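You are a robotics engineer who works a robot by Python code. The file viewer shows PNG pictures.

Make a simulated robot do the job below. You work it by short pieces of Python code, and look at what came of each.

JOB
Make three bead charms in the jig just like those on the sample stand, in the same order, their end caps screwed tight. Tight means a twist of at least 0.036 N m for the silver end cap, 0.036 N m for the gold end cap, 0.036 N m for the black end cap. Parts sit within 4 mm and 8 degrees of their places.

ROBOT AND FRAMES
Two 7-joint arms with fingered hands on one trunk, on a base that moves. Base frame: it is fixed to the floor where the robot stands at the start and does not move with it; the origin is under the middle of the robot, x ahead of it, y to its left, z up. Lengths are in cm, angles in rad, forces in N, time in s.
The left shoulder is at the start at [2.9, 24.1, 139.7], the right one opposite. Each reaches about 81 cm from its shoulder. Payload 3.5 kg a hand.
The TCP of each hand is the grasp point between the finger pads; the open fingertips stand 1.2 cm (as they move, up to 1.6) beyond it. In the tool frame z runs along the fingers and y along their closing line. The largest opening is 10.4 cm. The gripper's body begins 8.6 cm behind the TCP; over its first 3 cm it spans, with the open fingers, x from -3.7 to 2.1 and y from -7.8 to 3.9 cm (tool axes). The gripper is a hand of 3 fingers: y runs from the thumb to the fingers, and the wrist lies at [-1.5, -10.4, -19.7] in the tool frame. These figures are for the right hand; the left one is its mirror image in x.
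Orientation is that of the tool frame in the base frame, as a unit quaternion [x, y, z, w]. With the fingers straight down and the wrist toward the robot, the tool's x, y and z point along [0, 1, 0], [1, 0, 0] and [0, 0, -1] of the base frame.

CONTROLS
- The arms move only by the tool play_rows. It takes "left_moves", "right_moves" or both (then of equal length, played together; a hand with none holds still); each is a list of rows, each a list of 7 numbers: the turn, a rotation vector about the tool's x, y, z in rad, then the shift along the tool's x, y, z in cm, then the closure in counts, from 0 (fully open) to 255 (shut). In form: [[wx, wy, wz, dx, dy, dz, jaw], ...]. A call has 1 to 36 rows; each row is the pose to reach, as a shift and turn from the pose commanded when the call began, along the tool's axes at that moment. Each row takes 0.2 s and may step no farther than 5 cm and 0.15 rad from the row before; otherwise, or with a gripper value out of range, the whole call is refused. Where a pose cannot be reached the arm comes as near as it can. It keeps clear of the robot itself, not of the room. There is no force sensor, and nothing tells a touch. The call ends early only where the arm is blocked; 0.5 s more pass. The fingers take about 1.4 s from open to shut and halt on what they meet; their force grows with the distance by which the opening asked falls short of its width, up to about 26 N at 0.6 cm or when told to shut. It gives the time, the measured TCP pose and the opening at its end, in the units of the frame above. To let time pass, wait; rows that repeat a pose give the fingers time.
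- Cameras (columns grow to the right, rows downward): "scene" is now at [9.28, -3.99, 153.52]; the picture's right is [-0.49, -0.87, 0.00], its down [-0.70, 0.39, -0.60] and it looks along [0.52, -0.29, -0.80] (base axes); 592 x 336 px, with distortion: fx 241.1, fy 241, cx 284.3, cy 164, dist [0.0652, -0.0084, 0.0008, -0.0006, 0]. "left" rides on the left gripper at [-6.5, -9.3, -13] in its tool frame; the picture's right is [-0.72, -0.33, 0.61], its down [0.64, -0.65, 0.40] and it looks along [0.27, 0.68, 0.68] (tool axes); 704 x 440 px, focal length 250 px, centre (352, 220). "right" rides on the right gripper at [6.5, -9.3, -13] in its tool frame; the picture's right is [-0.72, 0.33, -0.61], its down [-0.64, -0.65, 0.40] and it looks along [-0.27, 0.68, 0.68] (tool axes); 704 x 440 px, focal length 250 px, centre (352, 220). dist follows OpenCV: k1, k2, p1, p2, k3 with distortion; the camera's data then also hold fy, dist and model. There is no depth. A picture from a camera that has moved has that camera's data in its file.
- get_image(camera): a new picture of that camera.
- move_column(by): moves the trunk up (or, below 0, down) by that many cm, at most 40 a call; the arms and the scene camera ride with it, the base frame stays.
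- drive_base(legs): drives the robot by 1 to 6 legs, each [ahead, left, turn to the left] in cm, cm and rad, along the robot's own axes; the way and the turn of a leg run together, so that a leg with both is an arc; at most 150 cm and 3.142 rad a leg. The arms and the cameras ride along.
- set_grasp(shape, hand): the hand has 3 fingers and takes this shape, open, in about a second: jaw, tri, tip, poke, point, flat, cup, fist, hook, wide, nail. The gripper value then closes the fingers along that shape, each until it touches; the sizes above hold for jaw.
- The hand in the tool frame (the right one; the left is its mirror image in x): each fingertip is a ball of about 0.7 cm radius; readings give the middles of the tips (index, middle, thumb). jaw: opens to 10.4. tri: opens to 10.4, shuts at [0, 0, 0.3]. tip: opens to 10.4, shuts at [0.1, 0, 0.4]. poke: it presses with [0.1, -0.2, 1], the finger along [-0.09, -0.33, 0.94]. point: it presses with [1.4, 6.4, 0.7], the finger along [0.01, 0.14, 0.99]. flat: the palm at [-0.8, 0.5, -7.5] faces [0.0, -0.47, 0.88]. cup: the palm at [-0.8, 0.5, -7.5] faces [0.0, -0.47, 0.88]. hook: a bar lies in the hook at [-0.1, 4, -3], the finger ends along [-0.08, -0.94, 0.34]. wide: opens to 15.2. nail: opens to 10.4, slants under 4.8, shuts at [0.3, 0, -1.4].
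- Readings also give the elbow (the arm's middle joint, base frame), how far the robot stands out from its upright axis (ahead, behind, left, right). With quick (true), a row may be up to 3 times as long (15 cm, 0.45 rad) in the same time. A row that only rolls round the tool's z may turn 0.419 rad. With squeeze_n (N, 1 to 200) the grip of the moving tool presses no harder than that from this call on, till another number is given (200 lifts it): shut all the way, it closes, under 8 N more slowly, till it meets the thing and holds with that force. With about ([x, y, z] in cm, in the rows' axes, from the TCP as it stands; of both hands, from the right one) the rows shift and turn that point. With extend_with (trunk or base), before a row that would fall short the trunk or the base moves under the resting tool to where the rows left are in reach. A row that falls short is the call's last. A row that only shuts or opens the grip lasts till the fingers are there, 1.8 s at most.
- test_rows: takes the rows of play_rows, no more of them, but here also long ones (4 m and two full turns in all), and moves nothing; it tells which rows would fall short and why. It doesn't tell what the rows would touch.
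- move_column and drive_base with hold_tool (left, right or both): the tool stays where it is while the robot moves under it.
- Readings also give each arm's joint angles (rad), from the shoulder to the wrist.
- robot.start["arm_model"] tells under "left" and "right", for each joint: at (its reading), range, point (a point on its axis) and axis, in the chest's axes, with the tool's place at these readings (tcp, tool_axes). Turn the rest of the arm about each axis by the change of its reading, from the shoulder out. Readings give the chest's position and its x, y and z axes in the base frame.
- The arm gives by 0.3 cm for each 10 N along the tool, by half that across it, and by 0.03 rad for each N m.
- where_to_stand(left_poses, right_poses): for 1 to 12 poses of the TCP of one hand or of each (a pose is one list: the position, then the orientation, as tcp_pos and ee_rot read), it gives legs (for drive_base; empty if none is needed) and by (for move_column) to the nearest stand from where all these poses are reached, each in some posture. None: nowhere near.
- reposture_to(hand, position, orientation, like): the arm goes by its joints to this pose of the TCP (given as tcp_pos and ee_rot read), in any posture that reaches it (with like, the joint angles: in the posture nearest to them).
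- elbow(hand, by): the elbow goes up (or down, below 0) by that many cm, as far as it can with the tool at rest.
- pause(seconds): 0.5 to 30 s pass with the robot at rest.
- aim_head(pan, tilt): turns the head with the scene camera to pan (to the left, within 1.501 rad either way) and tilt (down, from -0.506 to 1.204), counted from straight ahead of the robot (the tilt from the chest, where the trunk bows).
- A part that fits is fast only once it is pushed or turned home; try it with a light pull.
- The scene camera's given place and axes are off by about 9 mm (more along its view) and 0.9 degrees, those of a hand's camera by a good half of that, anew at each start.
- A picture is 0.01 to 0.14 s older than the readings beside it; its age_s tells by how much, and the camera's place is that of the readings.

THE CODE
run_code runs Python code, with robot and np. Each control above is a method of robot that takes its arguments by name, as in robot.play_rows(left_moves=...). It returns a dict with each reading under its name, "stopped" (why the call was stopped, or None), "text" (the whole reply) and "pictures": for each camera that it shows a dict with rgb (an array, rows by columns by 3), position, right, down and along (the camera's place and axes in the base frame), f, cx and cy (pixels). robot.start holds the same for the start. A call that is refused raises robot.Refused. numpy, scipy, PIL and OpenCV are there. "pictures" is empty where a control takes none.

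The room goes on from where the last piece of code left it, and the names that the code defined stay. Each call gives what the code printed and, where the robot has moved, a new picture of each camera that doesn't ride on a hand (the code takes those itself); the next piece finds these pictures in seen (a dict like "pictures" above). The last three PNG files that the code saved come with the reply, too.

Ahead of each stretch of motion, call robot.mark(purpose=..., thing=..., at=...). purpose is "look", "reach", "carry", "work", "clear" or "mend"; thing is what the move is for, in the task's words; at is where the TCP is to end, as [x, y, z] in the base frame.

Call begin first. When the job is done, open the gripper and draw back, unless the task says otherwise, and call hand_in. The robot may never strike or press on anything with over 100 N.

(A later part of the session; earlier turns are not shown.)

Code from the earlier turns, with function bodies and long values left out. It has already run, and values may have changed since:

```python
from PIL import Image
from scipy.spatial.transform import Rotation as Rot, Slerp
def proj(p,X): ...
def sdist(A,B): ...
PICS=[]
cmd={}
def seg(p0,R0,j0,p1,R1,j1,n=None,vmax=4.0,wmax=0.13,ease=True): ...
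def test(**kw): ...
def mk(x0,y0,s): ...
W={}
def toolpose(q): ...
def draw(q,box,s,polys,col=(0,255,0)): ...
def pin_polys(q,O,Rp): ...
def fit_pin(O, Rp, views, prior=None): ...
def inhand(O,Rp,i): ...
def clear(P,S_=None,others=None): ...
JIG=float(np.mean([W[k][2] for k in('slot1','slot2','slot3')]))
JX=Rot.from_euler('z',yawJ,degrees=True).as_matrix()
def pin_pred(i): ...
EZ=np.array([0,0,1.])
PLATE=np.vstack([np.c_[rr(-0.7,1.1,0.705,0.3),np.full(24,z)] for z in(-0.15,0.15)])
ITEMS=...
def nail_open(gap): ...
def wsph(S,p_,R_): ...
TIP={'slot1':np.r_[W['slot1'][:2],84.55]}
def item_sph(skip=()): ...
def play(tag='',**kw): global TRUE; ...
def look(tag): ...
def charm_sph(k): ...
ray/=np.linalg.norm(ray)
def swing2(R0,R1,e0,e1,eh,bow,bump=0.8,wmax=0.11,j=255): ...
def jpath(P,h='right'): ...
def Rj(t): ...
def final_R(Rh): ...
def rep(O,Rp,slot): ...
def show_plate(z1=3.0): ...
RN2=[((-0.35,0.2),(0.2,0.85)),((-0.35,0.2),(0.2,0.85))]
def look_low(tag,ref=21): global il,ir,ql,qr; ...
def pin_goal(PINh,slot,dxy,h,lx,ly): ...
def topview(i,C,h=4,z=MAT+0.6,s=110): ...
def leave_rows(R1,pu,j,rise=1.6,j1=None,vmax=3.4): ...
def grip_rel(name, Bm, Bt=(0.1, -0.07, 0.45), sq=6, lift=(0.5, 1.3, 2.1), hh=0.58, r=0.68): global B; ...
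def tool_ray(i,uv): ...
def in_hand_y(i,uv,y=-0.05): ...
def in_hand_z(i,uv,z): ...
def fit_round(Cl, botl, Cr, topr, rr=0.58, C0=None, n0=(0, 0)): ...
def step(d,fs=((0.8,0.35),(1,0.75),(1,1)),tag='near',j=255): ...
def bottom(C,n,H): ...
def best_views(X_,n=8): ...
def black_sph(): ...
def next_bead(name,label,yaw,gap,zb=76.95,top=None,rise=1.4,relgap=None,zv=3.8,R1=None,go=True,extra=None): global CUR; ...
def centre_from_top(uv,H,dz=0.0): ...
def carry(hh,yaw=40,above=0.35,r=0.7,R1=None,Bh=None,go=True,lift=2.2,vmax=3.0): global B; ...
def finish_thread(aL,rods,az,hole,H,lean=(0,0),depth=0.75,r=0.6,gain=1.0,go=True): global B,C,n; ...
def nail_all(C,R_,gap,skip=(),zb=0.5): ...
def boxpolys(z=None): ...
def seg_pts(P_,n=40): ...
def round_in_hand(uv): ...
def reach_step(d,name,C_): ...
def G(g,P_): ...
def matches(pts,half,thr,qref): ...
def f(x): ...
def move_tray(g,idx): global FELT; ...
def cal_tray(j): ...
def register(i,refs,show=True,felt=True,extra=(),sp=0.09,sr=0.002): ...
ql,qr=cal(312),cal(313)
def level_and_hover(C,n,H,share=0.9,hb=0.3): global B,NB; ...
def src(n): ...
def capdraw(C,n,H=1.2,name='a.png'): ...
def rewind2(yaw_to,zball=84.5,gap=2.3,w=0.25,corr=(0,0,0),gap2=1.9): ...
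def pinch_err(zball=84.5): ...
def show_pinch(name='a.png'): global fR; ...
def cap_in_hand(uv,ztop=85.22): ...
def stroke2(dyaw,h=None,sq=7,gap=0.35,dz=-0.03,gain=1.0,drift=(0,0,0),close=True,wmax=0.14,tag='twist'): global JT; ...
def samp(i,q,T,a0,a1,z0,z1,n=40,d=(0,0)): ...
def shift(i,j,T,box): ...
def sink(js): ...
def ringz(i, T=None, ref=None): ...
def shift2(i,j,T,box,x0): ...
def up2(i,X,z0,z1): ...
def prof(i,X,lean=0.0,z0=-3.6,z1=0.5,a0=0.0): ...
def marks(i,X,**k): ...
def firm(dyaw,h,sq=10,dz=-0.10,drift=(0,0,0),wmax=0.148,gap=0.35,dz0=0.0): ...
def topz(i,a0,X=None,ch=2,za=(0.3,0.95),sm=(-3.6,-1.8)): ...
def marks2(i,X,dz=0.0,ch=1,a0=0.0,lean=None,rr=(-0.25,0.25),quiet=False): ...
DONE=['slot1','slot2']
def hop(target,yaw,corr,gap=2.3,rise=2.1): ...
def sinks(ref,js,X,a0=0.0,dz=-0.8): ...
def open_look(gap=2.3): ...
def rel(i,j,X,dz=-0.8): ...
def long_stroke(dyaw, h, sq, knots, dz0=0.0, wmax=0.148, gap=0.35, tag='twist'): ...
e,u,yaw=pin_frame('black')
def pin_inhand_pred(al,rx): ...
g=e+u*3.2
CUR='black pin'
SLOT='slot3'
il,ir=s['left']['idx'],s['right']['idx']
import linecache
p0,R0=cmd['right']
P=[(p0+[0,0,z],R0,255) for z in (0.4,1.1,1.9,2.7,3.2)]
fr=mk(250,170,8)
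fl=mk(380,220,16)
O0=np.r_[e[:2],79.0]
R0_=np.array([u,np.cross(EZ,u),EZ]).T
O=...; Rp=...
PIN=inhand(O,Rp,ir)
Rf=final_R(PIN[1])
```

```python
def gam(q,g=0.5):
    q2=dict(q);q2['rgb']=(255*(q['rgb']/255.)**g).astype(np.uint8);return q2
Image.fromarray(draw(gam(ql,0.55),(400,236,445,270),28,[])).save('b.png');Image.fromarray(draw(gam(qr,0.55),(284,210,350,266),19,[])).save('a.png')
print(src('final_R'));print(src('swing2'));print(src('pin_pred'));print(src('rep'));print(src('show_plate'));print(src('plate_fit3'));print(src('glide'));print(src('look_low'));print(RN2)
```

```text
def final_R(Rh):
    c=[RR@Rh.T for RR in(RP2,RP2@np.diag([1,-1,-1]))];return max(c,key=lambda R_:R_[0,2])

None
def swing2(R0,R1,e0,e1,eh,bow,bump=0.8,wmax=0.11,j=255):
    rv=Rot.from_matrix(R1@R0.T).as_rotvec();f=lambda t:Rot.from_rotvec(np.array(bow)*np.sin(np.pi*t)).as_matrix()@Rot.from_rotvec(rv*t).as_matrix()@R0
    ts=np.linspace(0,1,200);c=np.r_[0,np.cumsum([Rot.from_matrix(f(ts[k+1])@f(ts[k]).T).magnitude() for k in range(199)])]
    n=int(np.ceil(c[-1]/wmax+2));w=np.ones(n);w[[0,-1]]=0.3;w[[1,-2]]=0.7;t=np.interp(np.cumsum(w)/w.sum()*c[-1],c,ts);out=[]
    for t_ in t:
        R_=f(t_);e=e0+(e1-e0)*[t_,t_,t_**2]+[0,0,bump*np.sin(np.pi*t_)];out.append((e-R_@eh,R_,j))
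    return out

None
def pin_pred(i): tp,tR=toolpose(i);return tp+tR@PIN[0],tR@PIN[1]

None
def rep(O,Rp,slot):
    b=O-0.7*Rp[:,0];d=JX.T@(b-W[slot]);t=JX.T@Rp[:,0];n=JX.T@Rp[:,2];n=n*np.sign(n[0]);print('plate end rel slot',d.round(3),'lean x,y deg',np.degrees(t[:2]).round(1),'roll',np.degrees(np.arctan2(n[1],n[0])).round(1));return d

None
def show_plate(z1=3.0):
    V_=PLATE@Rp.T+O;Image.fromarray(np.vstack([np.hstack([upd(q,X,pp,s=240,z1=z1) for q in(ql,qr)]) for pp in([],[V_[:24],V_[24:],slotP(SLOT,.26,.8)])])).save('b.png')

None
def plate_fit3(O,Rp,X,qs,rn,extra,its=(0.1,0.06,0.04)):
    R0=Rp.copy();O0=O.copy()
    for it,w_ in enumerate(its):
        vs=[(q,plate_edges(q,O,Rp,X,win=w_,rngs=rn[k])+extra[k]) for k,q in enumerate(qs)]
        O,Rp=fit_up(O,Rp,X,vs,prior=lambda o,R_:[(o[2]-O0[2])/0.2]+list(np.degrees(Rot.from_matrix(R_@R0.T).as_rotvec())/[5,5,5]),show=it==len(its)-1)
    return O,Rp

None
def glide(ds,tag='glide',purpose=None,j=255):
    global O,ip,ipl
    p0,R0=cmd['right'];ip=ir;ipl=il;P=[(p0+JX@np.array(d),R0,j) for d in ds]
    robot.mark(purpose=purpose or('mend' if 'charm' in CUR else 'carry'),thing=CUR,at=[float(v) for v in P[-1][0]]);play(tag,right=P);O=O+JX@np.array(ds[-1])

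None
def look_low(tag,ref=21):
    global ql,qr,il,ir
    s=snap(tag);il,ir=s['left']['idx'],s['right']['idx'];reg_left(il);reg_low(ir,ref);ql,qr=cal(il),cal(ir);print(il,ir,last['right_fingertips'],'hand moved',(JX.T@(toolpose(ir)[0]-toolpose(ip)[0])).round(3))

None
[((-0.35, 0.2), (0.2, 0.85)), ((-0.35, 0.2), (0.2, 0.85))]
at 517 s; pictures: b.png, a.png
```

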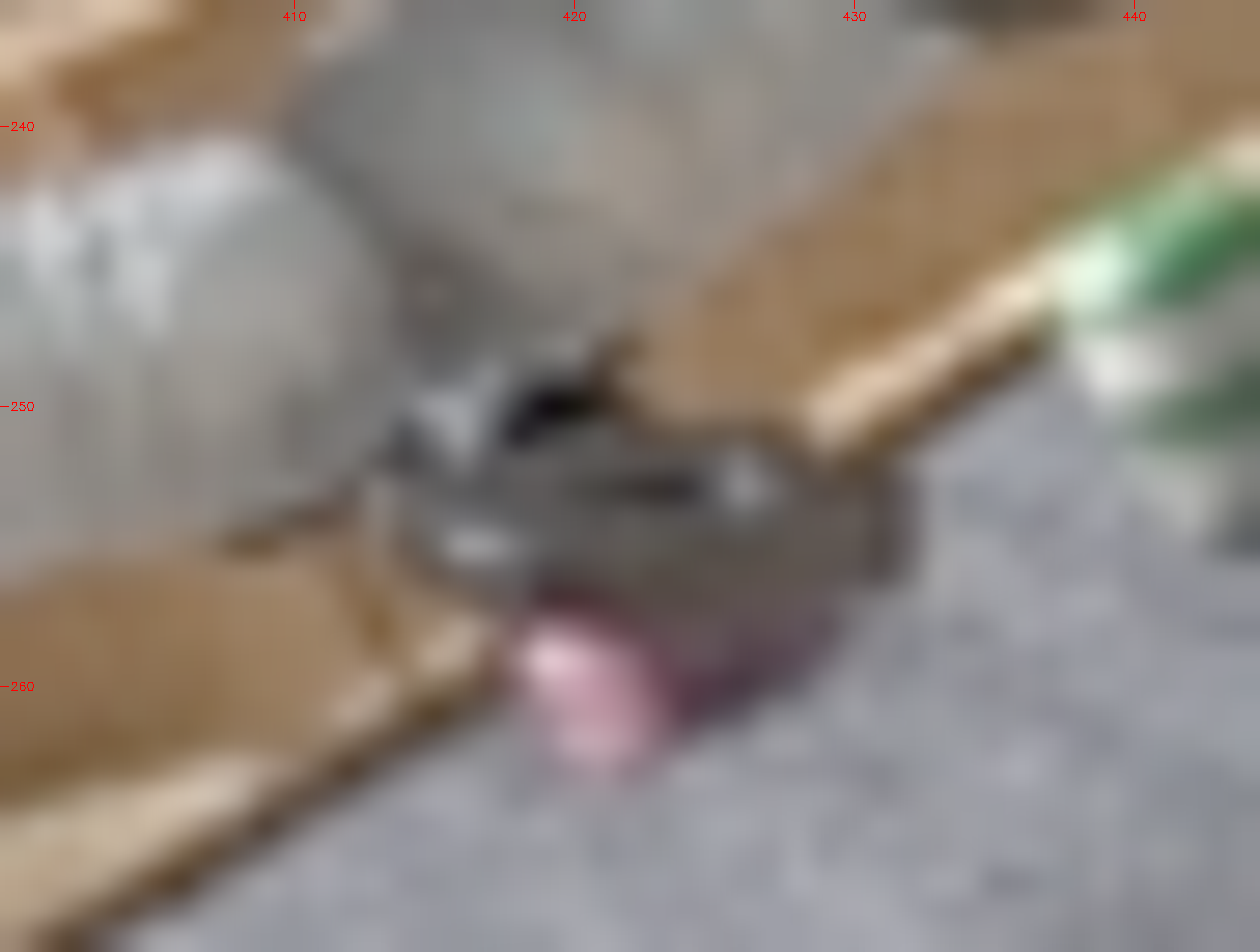

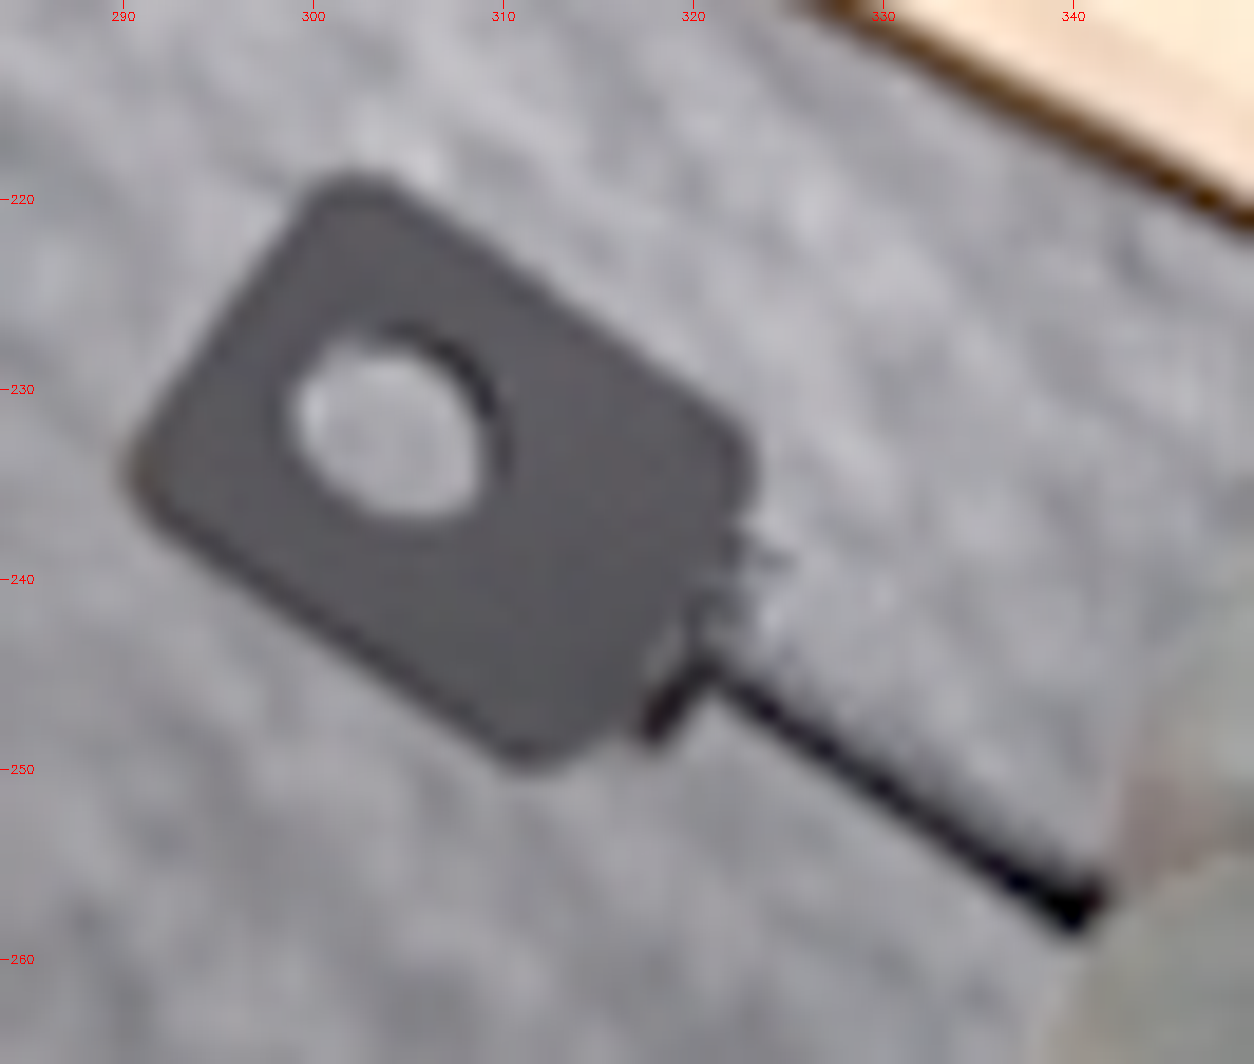

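```python
fr2=mk(284,210,19);fl2=mk(400,236,28)
vr=dict(eye=fr2(395,422),edge=[fr2(*a) for a in((122,478),(210,335),(305,200),(355,170),(400,182),(550,287),(735,415),(757,465),(180,548),(340,655),(500,762),(535,777))],rod=[fr2(775,693),fr2(930,795),fr2(1080,893),fr(922,841),fr(996,884)])
vl=dict(eye=fl2(690,488),edge=[fl2(*a) for a in((915,530),(900,585),(770,432),(680,428),(430,572),(520,607),(385,510))])
O,Rp=fit_pin(O,Rp,[(qr,vr),(ql,vl)])
print(O,Rp)
PIN=inhand(O,Rp,ir);Rf=final_R(PIN[1]);print(Rf.round(3),'psi',np.degrees(np.arctan2(Rf[1,2],Rf[0,2]))+5.7,'pitch',-np.degrees(np.arcsin(Rf[2,2])))
Image.fromarray(draw(gam(ql,0.55),(400,236,445,270),28,pin_polys(ql,O,Rp))).save('b.png');Image.fromarray(draw(gam(qr,0.55),(284,210,350,266),19,pin_polys(qr,O,Rp))).save('a.png')
print(PLATE.min(0),PLATE.max(0))
```

```text
fit cost 18.2 sd [0.015 0.013 0.015] [2.097 1.625 0.775] dil [-0.416 -0.169]
[ 58.885 -15.737  78.599] [[ 0.9    0.356 -0.252]
 [-0.423  0.853 -0.305]
 [ 0.106  0.381  0.919]]
in hand eye [ 3.636 -0.291 -0.722] axes [[-0.994, 0.011, -0.11], [0.04, 0.962, -0.269], [0.103, -0.272, -0.957]] rod at fingers [ 0.35  -0.256 -1.085] along 3.31
[[-0.098  0.366  0.926]
 [ 0.05   0.931 -0.362]
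 [-0.994  0.011 -0.11 ]] psi -15.684769373993184 pitch 6.290618666190706
[-0.7   -0.705 -0.15 ] [1.1   0.705 0.15 ]
at 517 s; pictures: b.png, a.png
```

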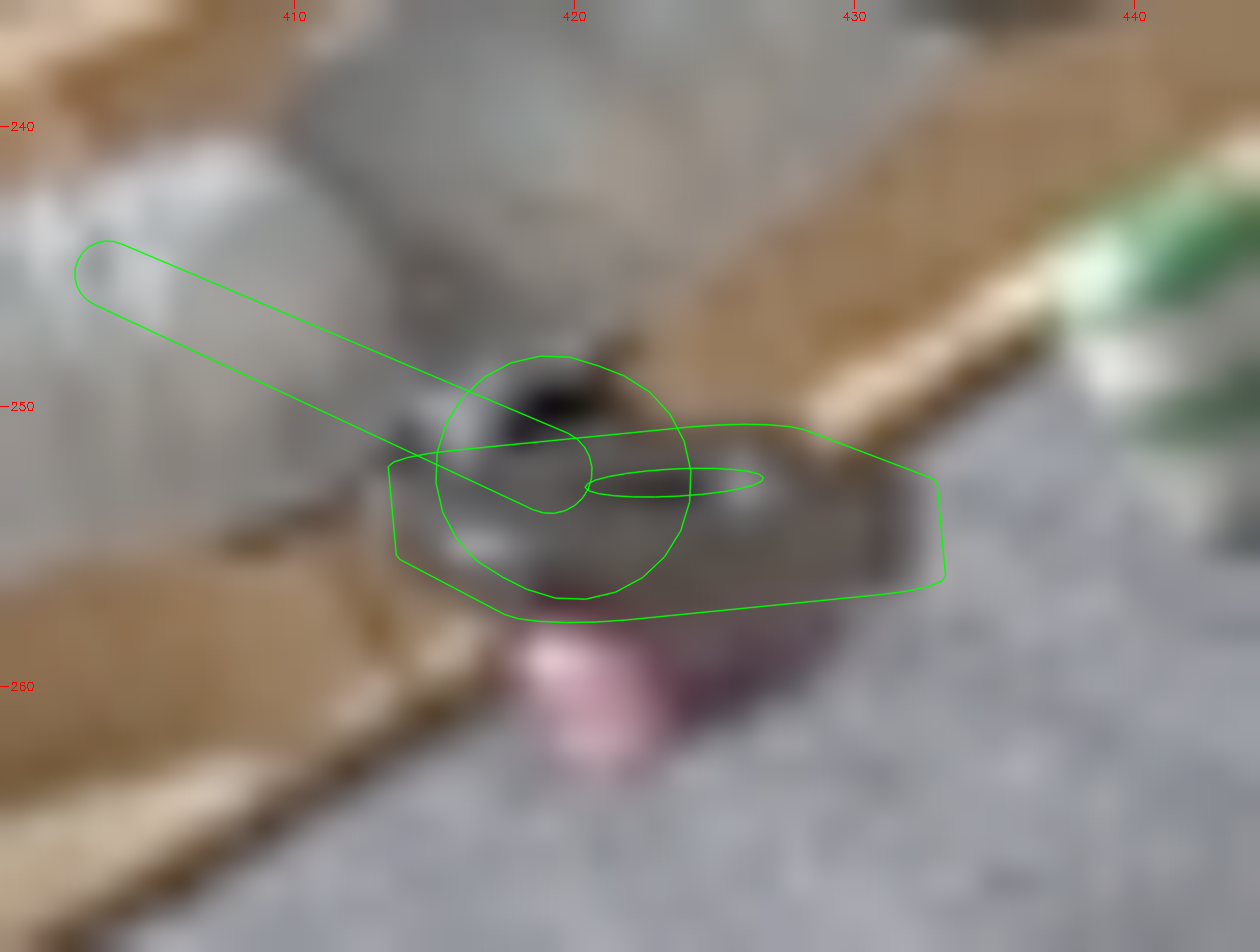

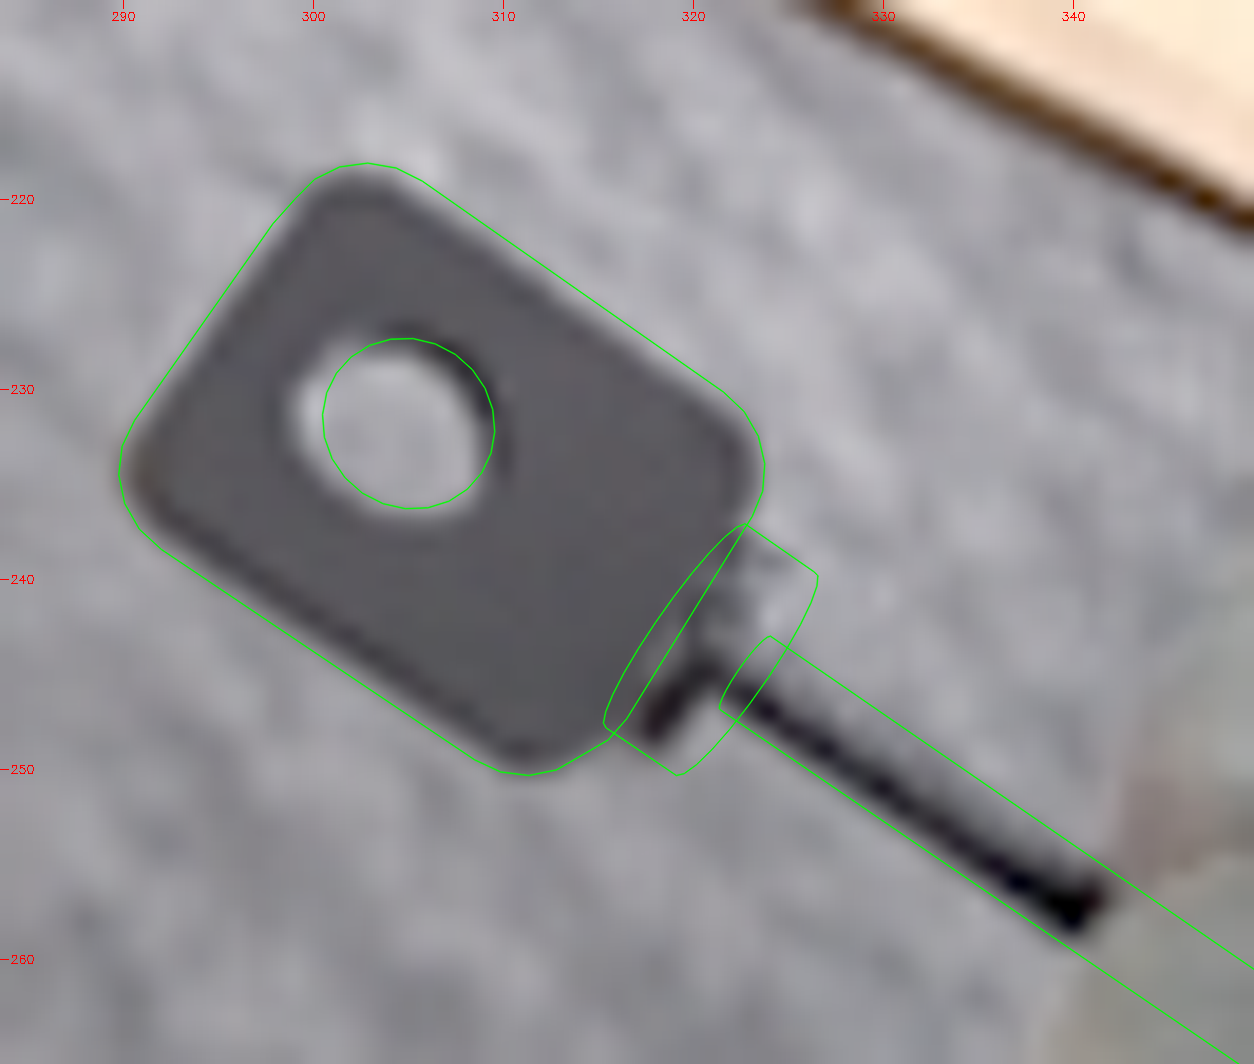

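```python
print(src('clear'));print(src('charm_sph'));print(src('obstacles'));print(DONE,TIP)
CH=np.vstack([charm_sph('slot1'),charm_sph('slot2')])
for lx,ly,h,dx in((19,-10,0.62,-0.62),(19,-10,-0.2,0),(19,-7,-0.2,0),(10,-10,-0.35,0),(0,-9,-1.0,0)):
    p_,R_=pin_goal(PIN,'slot3',(dx,0),h,lx,ly);A=wsph(nail_open(0 if lx else 1.0),p_,R_);print(lx,ly,h,round(float(sdist(A,CH)),2),p_.round(1),(p_+R_@[6.5,-9.3,-13]).round(1))
p0,R0=cmd['right'];bh=PIN[0]-0.7*PIN[1][:,0];e0=p0+R0@bh
pt,Rt=pin_goal(PIN,'slot3',(-0.62,-0.05),0.62,19,-10);pm,_=pin_goal(PIN,'slot3',(-1.1,-0.35),1.25,19,-10);e1=pm+Rt@bh
P=swing2(R0,Rt,e0,e1,bh,(0,0,0),bump=2.0)
P=P[:-1]+seg(*P[-2][:2],255,pm,Rt,255,n=1)+seg(pm,Rt,255,pt,Rt,255,n=2)
print(len(P));print(clear(P,S_=nail_open(0),others=CH));print(np.array([a[0]+a[1]@bh for a in P]).round(1).T);r=test(right=P);print(jpath(P)[::3].round(2))
```

```text
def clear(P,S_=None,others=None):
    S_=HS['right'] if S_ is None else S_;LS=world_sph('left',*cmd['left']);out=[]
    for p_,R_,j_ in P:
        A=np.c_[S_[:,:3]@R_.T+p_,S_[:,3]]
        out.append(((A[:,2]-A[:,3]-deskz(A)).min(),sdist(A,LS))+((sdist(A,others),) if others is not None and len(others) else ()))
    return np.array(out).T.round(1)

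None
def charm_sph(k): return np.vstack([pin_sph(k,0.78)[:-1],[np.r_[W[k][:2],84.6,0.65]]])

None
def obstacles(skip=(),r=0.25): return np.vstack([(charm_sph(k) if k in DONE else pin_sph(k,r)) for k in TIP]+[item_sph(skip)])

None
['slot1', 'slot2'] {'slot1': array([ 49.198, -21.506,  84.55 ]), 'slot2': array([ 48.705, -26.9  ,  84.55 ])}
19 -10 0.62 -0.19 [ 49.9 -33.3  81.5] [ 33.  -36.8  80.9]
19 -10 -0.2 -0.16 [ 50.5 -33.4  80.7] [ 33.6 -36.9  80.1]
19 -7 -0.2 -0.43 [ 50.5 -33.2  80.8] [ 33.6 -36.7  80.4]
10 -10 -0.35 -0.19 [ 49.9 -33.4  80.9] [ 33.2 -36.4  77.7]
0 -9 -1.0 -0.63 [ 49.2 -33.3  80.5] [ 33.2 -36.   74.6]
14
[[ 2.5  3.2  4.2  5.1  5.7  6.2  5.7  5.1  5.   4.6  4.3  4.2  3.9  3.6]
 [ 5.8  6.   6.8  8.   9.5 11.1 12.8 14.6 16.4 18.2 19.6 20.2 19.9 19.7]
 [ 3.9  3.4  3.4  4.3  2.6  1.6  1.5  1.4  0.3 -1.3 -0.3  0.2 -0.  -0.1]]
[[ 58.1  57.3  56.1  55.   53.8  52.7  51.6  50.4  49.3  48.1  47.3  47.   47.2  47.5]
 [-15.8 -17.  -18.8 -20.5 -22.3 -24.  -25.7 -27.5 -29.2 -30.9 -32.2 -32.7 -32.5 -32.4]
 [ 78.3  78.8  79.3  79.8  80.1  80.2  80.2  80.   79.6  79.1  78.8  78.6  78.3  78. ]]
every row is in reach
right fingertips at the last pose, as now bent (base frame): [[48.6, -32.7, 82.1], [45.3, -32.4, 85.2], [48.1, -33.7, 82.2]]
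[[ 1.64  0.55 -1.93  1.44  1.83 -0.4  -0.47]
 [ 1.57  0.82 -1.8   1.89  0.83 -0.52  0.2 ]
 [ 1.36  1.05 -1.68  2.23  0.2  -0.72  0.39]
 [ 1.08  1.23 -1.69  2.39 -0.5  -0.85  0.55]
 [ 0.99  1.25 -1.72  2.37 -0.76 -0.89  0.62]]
at 517 s; pictures: scene
```

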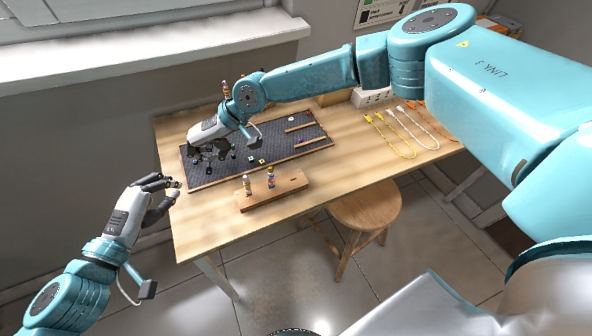

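```python
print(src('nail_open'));S_=nail_open(0);print(S_.shape)
p_,R_=pin_goal(PIN,'slot3',(0,0),-0.2,19,-10);A=wsph(S_,p_,R_)
D=np.linalg.norm(A[:,None,:3]-CH[None,:,:3],axis=2)-A[:,None,3]-CH[None,:,3]
for k in np.argsort(D.min(1))[:8]: print(k,S_[k].round(2),A[k,:3].round(2),D[k].min().round(2),CH[D[k].argmin()].round(2))
def sph_polys(q,A):
    out=[]
    for a in A:
        d=a[:3]-q['position'];d/=np.linalg.norm(d);b1=np.cross(d,EZ);b1/=np.linalg.norm(b1);b2=np.cross(d,b1);t=np.linspace(0,2*np.pi,25)
        out.append(proj(q,a[:3]+a[3]*(np.cos(t)[:,None]*b1+np.sin(t)[:,None]*b2)))
    return out
tp,tR=toolpose(ir);A=wsph(S_,tp,tR);A=A[S_[:,2]>-9]
Image.fromarray(draw(gam(ql,0.7),(335,160,465,275),10,sph_polys(ql,A))).save('a.png')
Image.fromarray(draw(gam(ql,0.7),(335,160,465,275),10,[])).save('b.png')
```

```text
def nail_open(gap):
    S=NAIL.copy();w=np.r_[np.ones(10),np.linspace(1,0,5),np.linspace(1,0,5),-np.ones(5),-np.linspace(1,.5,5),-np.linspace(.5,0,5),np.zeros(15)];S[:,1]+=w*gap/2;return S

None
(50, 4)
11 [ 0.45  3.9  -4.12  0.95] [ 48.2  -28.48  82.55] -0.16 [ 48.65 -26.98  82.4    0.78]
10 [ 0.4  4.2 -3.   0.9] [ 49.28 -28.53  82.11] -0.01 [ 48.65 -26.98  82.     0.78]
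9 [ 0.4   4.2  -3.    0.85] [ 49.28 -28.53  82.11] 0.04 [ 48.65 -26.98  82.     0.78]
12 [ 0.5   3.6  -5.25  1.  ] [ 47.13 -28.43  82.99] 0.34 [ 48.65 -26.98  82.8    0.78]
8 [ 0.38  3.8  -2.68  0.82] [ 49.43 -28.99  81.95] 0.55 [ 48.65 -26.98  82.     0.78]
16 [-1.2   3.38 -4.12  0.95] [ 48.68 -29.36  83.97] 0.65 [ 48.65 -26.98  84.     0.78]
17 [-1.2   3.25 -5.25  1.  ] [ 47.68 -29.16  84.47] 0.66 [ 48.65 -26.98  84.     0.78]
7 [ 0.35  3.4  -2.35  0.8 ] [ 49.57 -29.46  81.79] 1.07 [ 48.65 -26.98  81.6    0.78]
at 517 s; pictures: a.png, b.png
```

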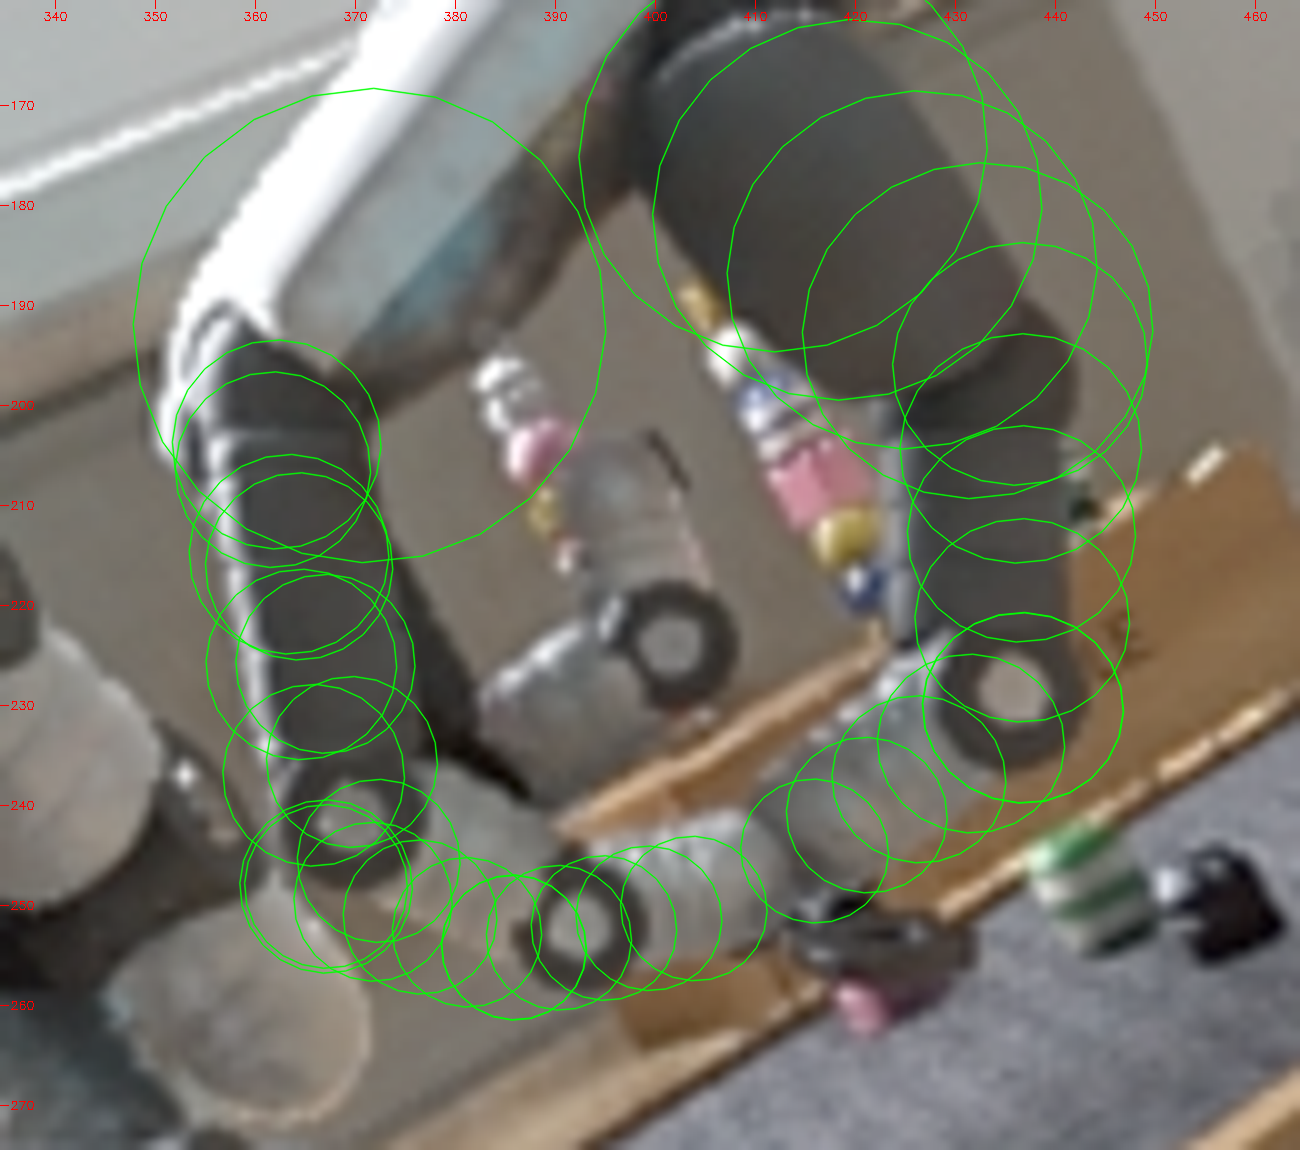

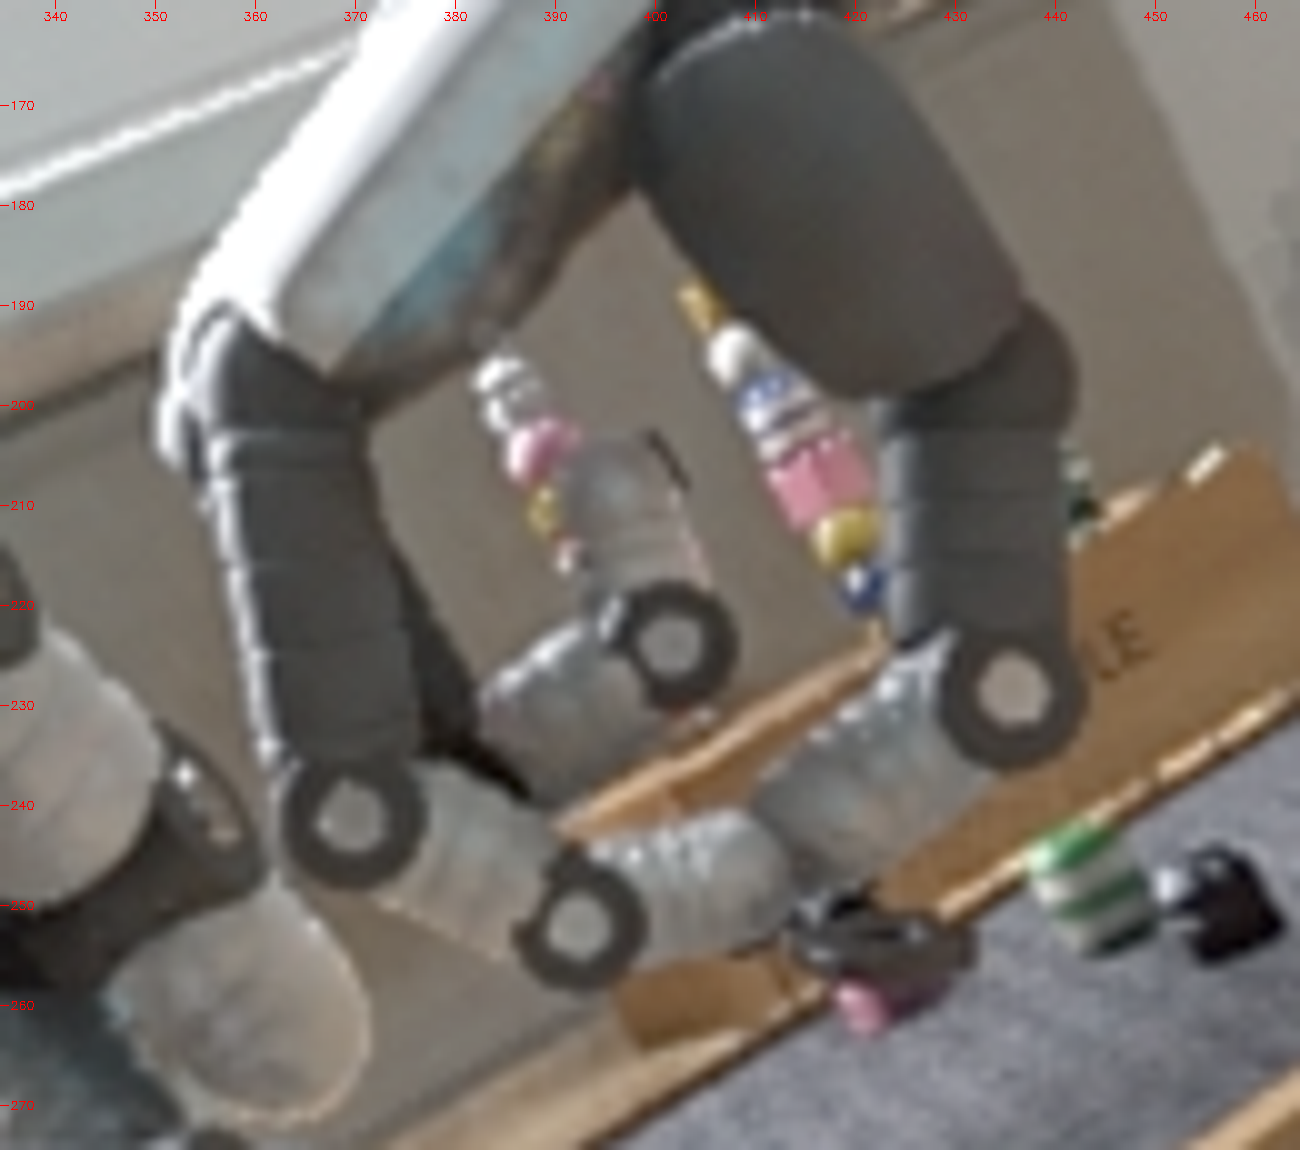

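```python
def on_tool_x(q,uv,x,i):
    tp,tR=toolpose(i);o,v=ray(q,np.array(uv,float));o=tR.T@(o-tp);v=tR.T@v;return o+v*(x-o[0])/v[0]
fh=mk(335,160,10)
for nm,a,x in(('PIP',(352,822),1.3),('DIP',(580,925),1.2),('outer mid',(238,620),0.6),('outer base',(212,440),0.7),('outer knuckle',(270,790),0.55),('white',(165,420),0.5),('thumbIP',(1015,690),1.2)): print(nm,on_tool_x(ql,fh(*a),x,ir).round(2))
def gold_sph(k='slot2'):
    zs=[(78.45,.75),(78.8,.75),(79.4,.68),(80.1,.8),(80.6,.8),(81.0,.75),(81.6,.62),(82.1,.62),(82.6,.62),(83.3,.68),(84.1,.62),(84.6,.62)]
    return np.array([np.r_[TIP[k][:2],z,r_] for z,r_ in zs])
```

```text
PIP [ 1.3   3.75 -3.53]
DIP [ 1.2   1.98 -1.74]
outer mid [ 0.6   4.05 -5.92]
outer base [ 0.7   3.62 -7.78]
outer knuckle [ 0.55  4.38 -4.14]
white [ 0.5   4.   -8.19]
thumbIP [ 1.2  -3.02 -2.35]
at 517 s; pictures: none, as the robot has not moved
```

```python
def nail2(gap):
    S=nail_open(gap).copy();tip=np.array([0.48,0.33+gap/2,-1.45,0.68]);dip=np.array([0.5,1.98+gap*0.48,-1.74,0.7]);pip=np.array([0.52,3.75+gap*0.36,-3.53,0.78]);mcp=np.array([0.7,2.95,-7.8,0.9])
    I=np.vstack([np.linspace(tip,dip,4),np.linspace(dip,pip,6),np.linspace(pip,mcp,10)]);return np.vstack([I,S[15:]])
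CH=np.vstack([charm_sph('slot1'),gold_sph()])
def pin_goal2(PINh,slot,dxy,h,lx,ly,ro):
    o,Rh=PINh;Rf=final_R(Rh);R_=Rot.from_rotvec(JX@np.radians([-ly,0,0])).as_matrix()@Rot.from_rotvec(JX@np.radians([0,lx,0])).as_matrix()@Rot.from_rotvec([0,0,np.radians(ro)]).as_matrix()@Rf
    bh=o-0.7*Rh[:,0];b=np.r_[W[slot][:2],JIG+h]+JX@np.r_[dxy,0];return b-R_@bh,R_
for lx,ly,h,dx,ro,gp in((19,-10,0.62,-0.62,0,0),(19,-10,-0.2,0.2,0,0),(19,-11,-0.2,0.2,2,0),(19,-11,-0.2,0.2,-4,0),(10,-11,-0.35,0,0,0),(4,-11,-0.6,0,0,0),(0,-11,-1.1,0,0,0),(0,-8,-1.1,0,0,0),(0,-11,-1.1,0,0,1.1),(0,-11,-1.1,0,8,1.1),(0,-8,-1.1,0,8,1.1)):
    p_,R_=pin_goal2(PIN,'slot3',(dx,0),h,lx,ly,ro);A=wsph(nail2(gp),p_,R_);D=np.linalg.norm(A[:,None,:3]-CH[None,:,:3],axis=2)-A[:,None,3]-CH[None,:,3];k=D.min(1).argmin();print(lx,ly,h,ro,gp,'clear',D.min().round(2),k,A[k].round(1),p_.round(1),(p_+R_@[6.5,-9.3,-13]).round(1))
p0,R0=cmd['right'];bh=PIN[0]-0.7*PIN[1][:,0];e0=p0+R0@bh
pt,Rt=pin_goal2(PIN,'slot3',(-0.62,-0.05),0.62,19,-10.5,1);pm,_=pin_goal2(PIN,'slot3',(-1.0,-0.9),1.3,19,-10.5,1);e1=pm+Rt@bh
def swing3(R0,R1,e0,e1,eh,bump,bowxy,wmax=0.11):
    P=swing2(R0,R1,e0,e1,eh,(0,0,0),bump=bump,wmax=wmax);out=[]
    for p_,R_,j in P:
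        e_=p_+R_@eh;t=(e_[0]-e0[0])/(e1[0]-e0[0]);out.append((p_+np.r_[np.array(bowxy)*np.sin(np.pi*t),0],R_,j))
    return out
P=swing3(R0,Rt,e0,e1,bh,2.0,(0.8,-4.0))
P=P[:-1]+seg(*P[-2][:2],255,pm,Rt,255,n=1)+seg(pm,Rt,255,pt,Rt,255,n=2)
pinS=np.array([np.r_[PIN[0]+PIN[1][:,0]*s_,r_] for s_,r_ in[(0,0.95),(0.7,0.8)]+[(s_,0.15) for s_ in np.arange(1.4,7.9,0.4)]])
print(len(P));print(clear(P,S_=np.vstack([nail2(0),pinS]),others=CH));print(np.array([a[0]+a[1]@bh for a in P]).round(1).T);r=test(right=P);print(jpath(P)[::3].round(2))
```

```text
19 -10 0.62 0 0 clear 0.5 9 [ 48.  -28.7  83.    0.8] [ 49.9 -33.3  81.5] [ 33.  -36.8  80.9]
19 -10 -0.2 0 0 clear 0.46 11 [ 48.4 -28.7  82.4   0.8] [ 50.7 -33.4  80.7] [ 33.8 -36.9  80.1]
19 -11 -0.2 2 0 clear 0.63 9 [ 48.7 -28.9  82.3   0.8] [ 50.7 -33.4  80.7] [ 33.9 -37.4  79.8]
19 -11 -0.2 -4 0 clear 0.37 12 [ 48.3 -28.6  82.6   0.8] [ 50.7 -33.5  80.7] [ 33.6 -35.9  80.2]
10 -11 -0.35 0 0 clear 0.63 9 [ 47.9 -28.8  82.1   0.8] [ 49.9 -33.4  80.9] [ 33.2 -36.4  77.6]
4 -11 -0.6 0 0 clear 0.79 9 [ 47.5 -28.7  81.8   0.8] [ 49.5 -33.4  80.8] [ 33.2 -36.1  75.9]
0 -11 -1.1 0 0 clear 0.8 9 [ 47.2 -28.7  81.2   0.8] [ 49.2 -33.4  80.4] [ 33.2 -36.   74.4]
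0 -8 -1.1 0 0 clear 0.58 9 [ 47.2 -28.4  81.    0.8] [ 49.2 -33.2  80.4] [ 33.2 -36.1  74.6]
0 -11 -1.1 0 1.1 clear 0.45 9 [ 47.4 -28.3  81.3   0.8] [ 49.2 -33.4  80.4] [ 33.2 -36.   74.4]
0 -11 -1.1 8 1.1 clear 1.03 20 [ 47.3 -29.   82.8   0.9] [ 49.2 -33.3  80.4] [ 33.9 -38.   74. ]
0 -8 -1.1 8 1.1 clear 0.75 20 [ 47.3 -28.7  82.6   0.9] [ 49.2 -33.   80.5] [ 33.9 -38.1  74.4]
14
[[ 1.4  1.9  2.6  3.1  3.5  4.3  4.6  2.2  1.9  1.5  1.1  1.   0.7  0.3]
 [ 6.3  7.5  9.6 11.8 13.9 15.7 17.3 18.5 19.5 20.4 21.1 21.4 20.9 20.4]
 [ 3.8  3.2  3.7  5.1  4.6  3.8  2.9  2.   1.   0.9  1.3  1.6  1.1  0.6]]
[[ 58.2  57.5  56.6  55.6  54.6  53.5  52.3  51.1  49.8  48.4  47.4  47.   47.3  47.5]
 [-16.2 -18.3 -21.2 -23.9 -26.3 -28.3 -29.9 -31.1 -32.  -32.7 -33.1 -33.2 -32.8 -32.4]
 [ 78.3  78.8  79.3  79.8  80.1  80.3  80.2  80.   79.6  79.2  78.8  78.7  78.3  78. ]]
every row is in reach
right fingertips at the last pose, as now bent (base frame): [[48.6, -32.7, 82.1], [45.3, -32.6, 85.2], [48.1, -33.8, 82.2]]
[[ 1.64  0.56 -1.92  1.44  1.85 -0.4  -0.49]
 [ 1.62  0.89 -1.85  1.86  0.97 -0.43  0.05]
 [ 1.35  1.17 -1.65  2.18  0.26 -0.55  0.3 ]
 [ 1.01  1.29 -1.61  2.36 -0.54 -0.73  0.59]
 [ 0.91  1.28 -1.64  2.36 -0.79 -0.84  0.64]]
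at 517 s; pictures: scene
```

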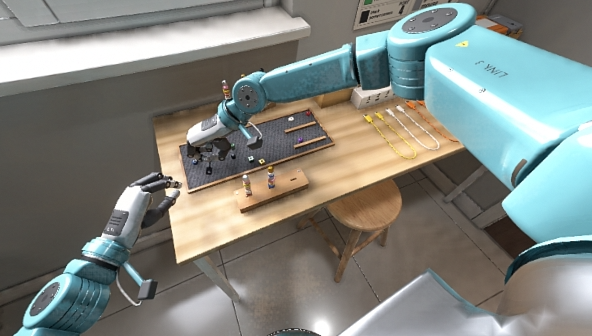

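```python
c=clear(P,S_=np.vstack([nail2(0),pinS]),others=item_sph(['blackpin']));print(c[2]);print(list(ITEMS))
if c[2].min()>0.5:
    robot.mark(purpose='carry',thing=CUR,at=[float(v) for v in P[-1][0]]);ip=ir;ipl=il;play('swing',right=P);look_low('hover',219)
    X=W[SLOT].copy();O,Rp=pin_pred(ir);rep(O,Rp,SLOT);show_plate();Image.fromarray(np.hstack([PICS[il]['rgb'],PICS[ir]['rgb']])).save('a.png')
```

```text
[2.6 2.9 3.1 3.4 3.1 3.4 4.5 5.7 6.9 8.2 9.1 9.5 9.  8.6]
['greencube', 'yellowcube', 'pinkdisc', 'whitedisc', 'redround2', 'blueround', 'purpleround', 'greenstripe', 'blackcap']
swing right t 520.0 pos [ 49.92 -33.46  81.84] err [ 0.051 -0.097  0.302] roterr [ 0.002 -0.002 -0.001] gap 0.0 q [0.962, 1.262, -1.686, 2.351, -0.791, -0.846, 0.658]
reg 428 left 14 med 0.16 max 0.66 [ 0.002 -0.004 -0.012] [-0.437 -0.006 -0.129]
reg 429 right 2 med 0.06 max 0.12 [ 0.071 -0.049  0.024] [ 1.115  1.264 -0.007]
428 429 [[0.41, 0.36, -1.4], [-0.93, -0.22, -5.73], [0.28, -0.82, -1.59]] hand moved [-10.638 -17.596   4.09 ]
plate end rel slot [-0.474 -0.053  1.071] lean x,y deg [ 18.6 -10.1] roll 4.8
at 520 s; pictures: scene, b.png, a.png
```

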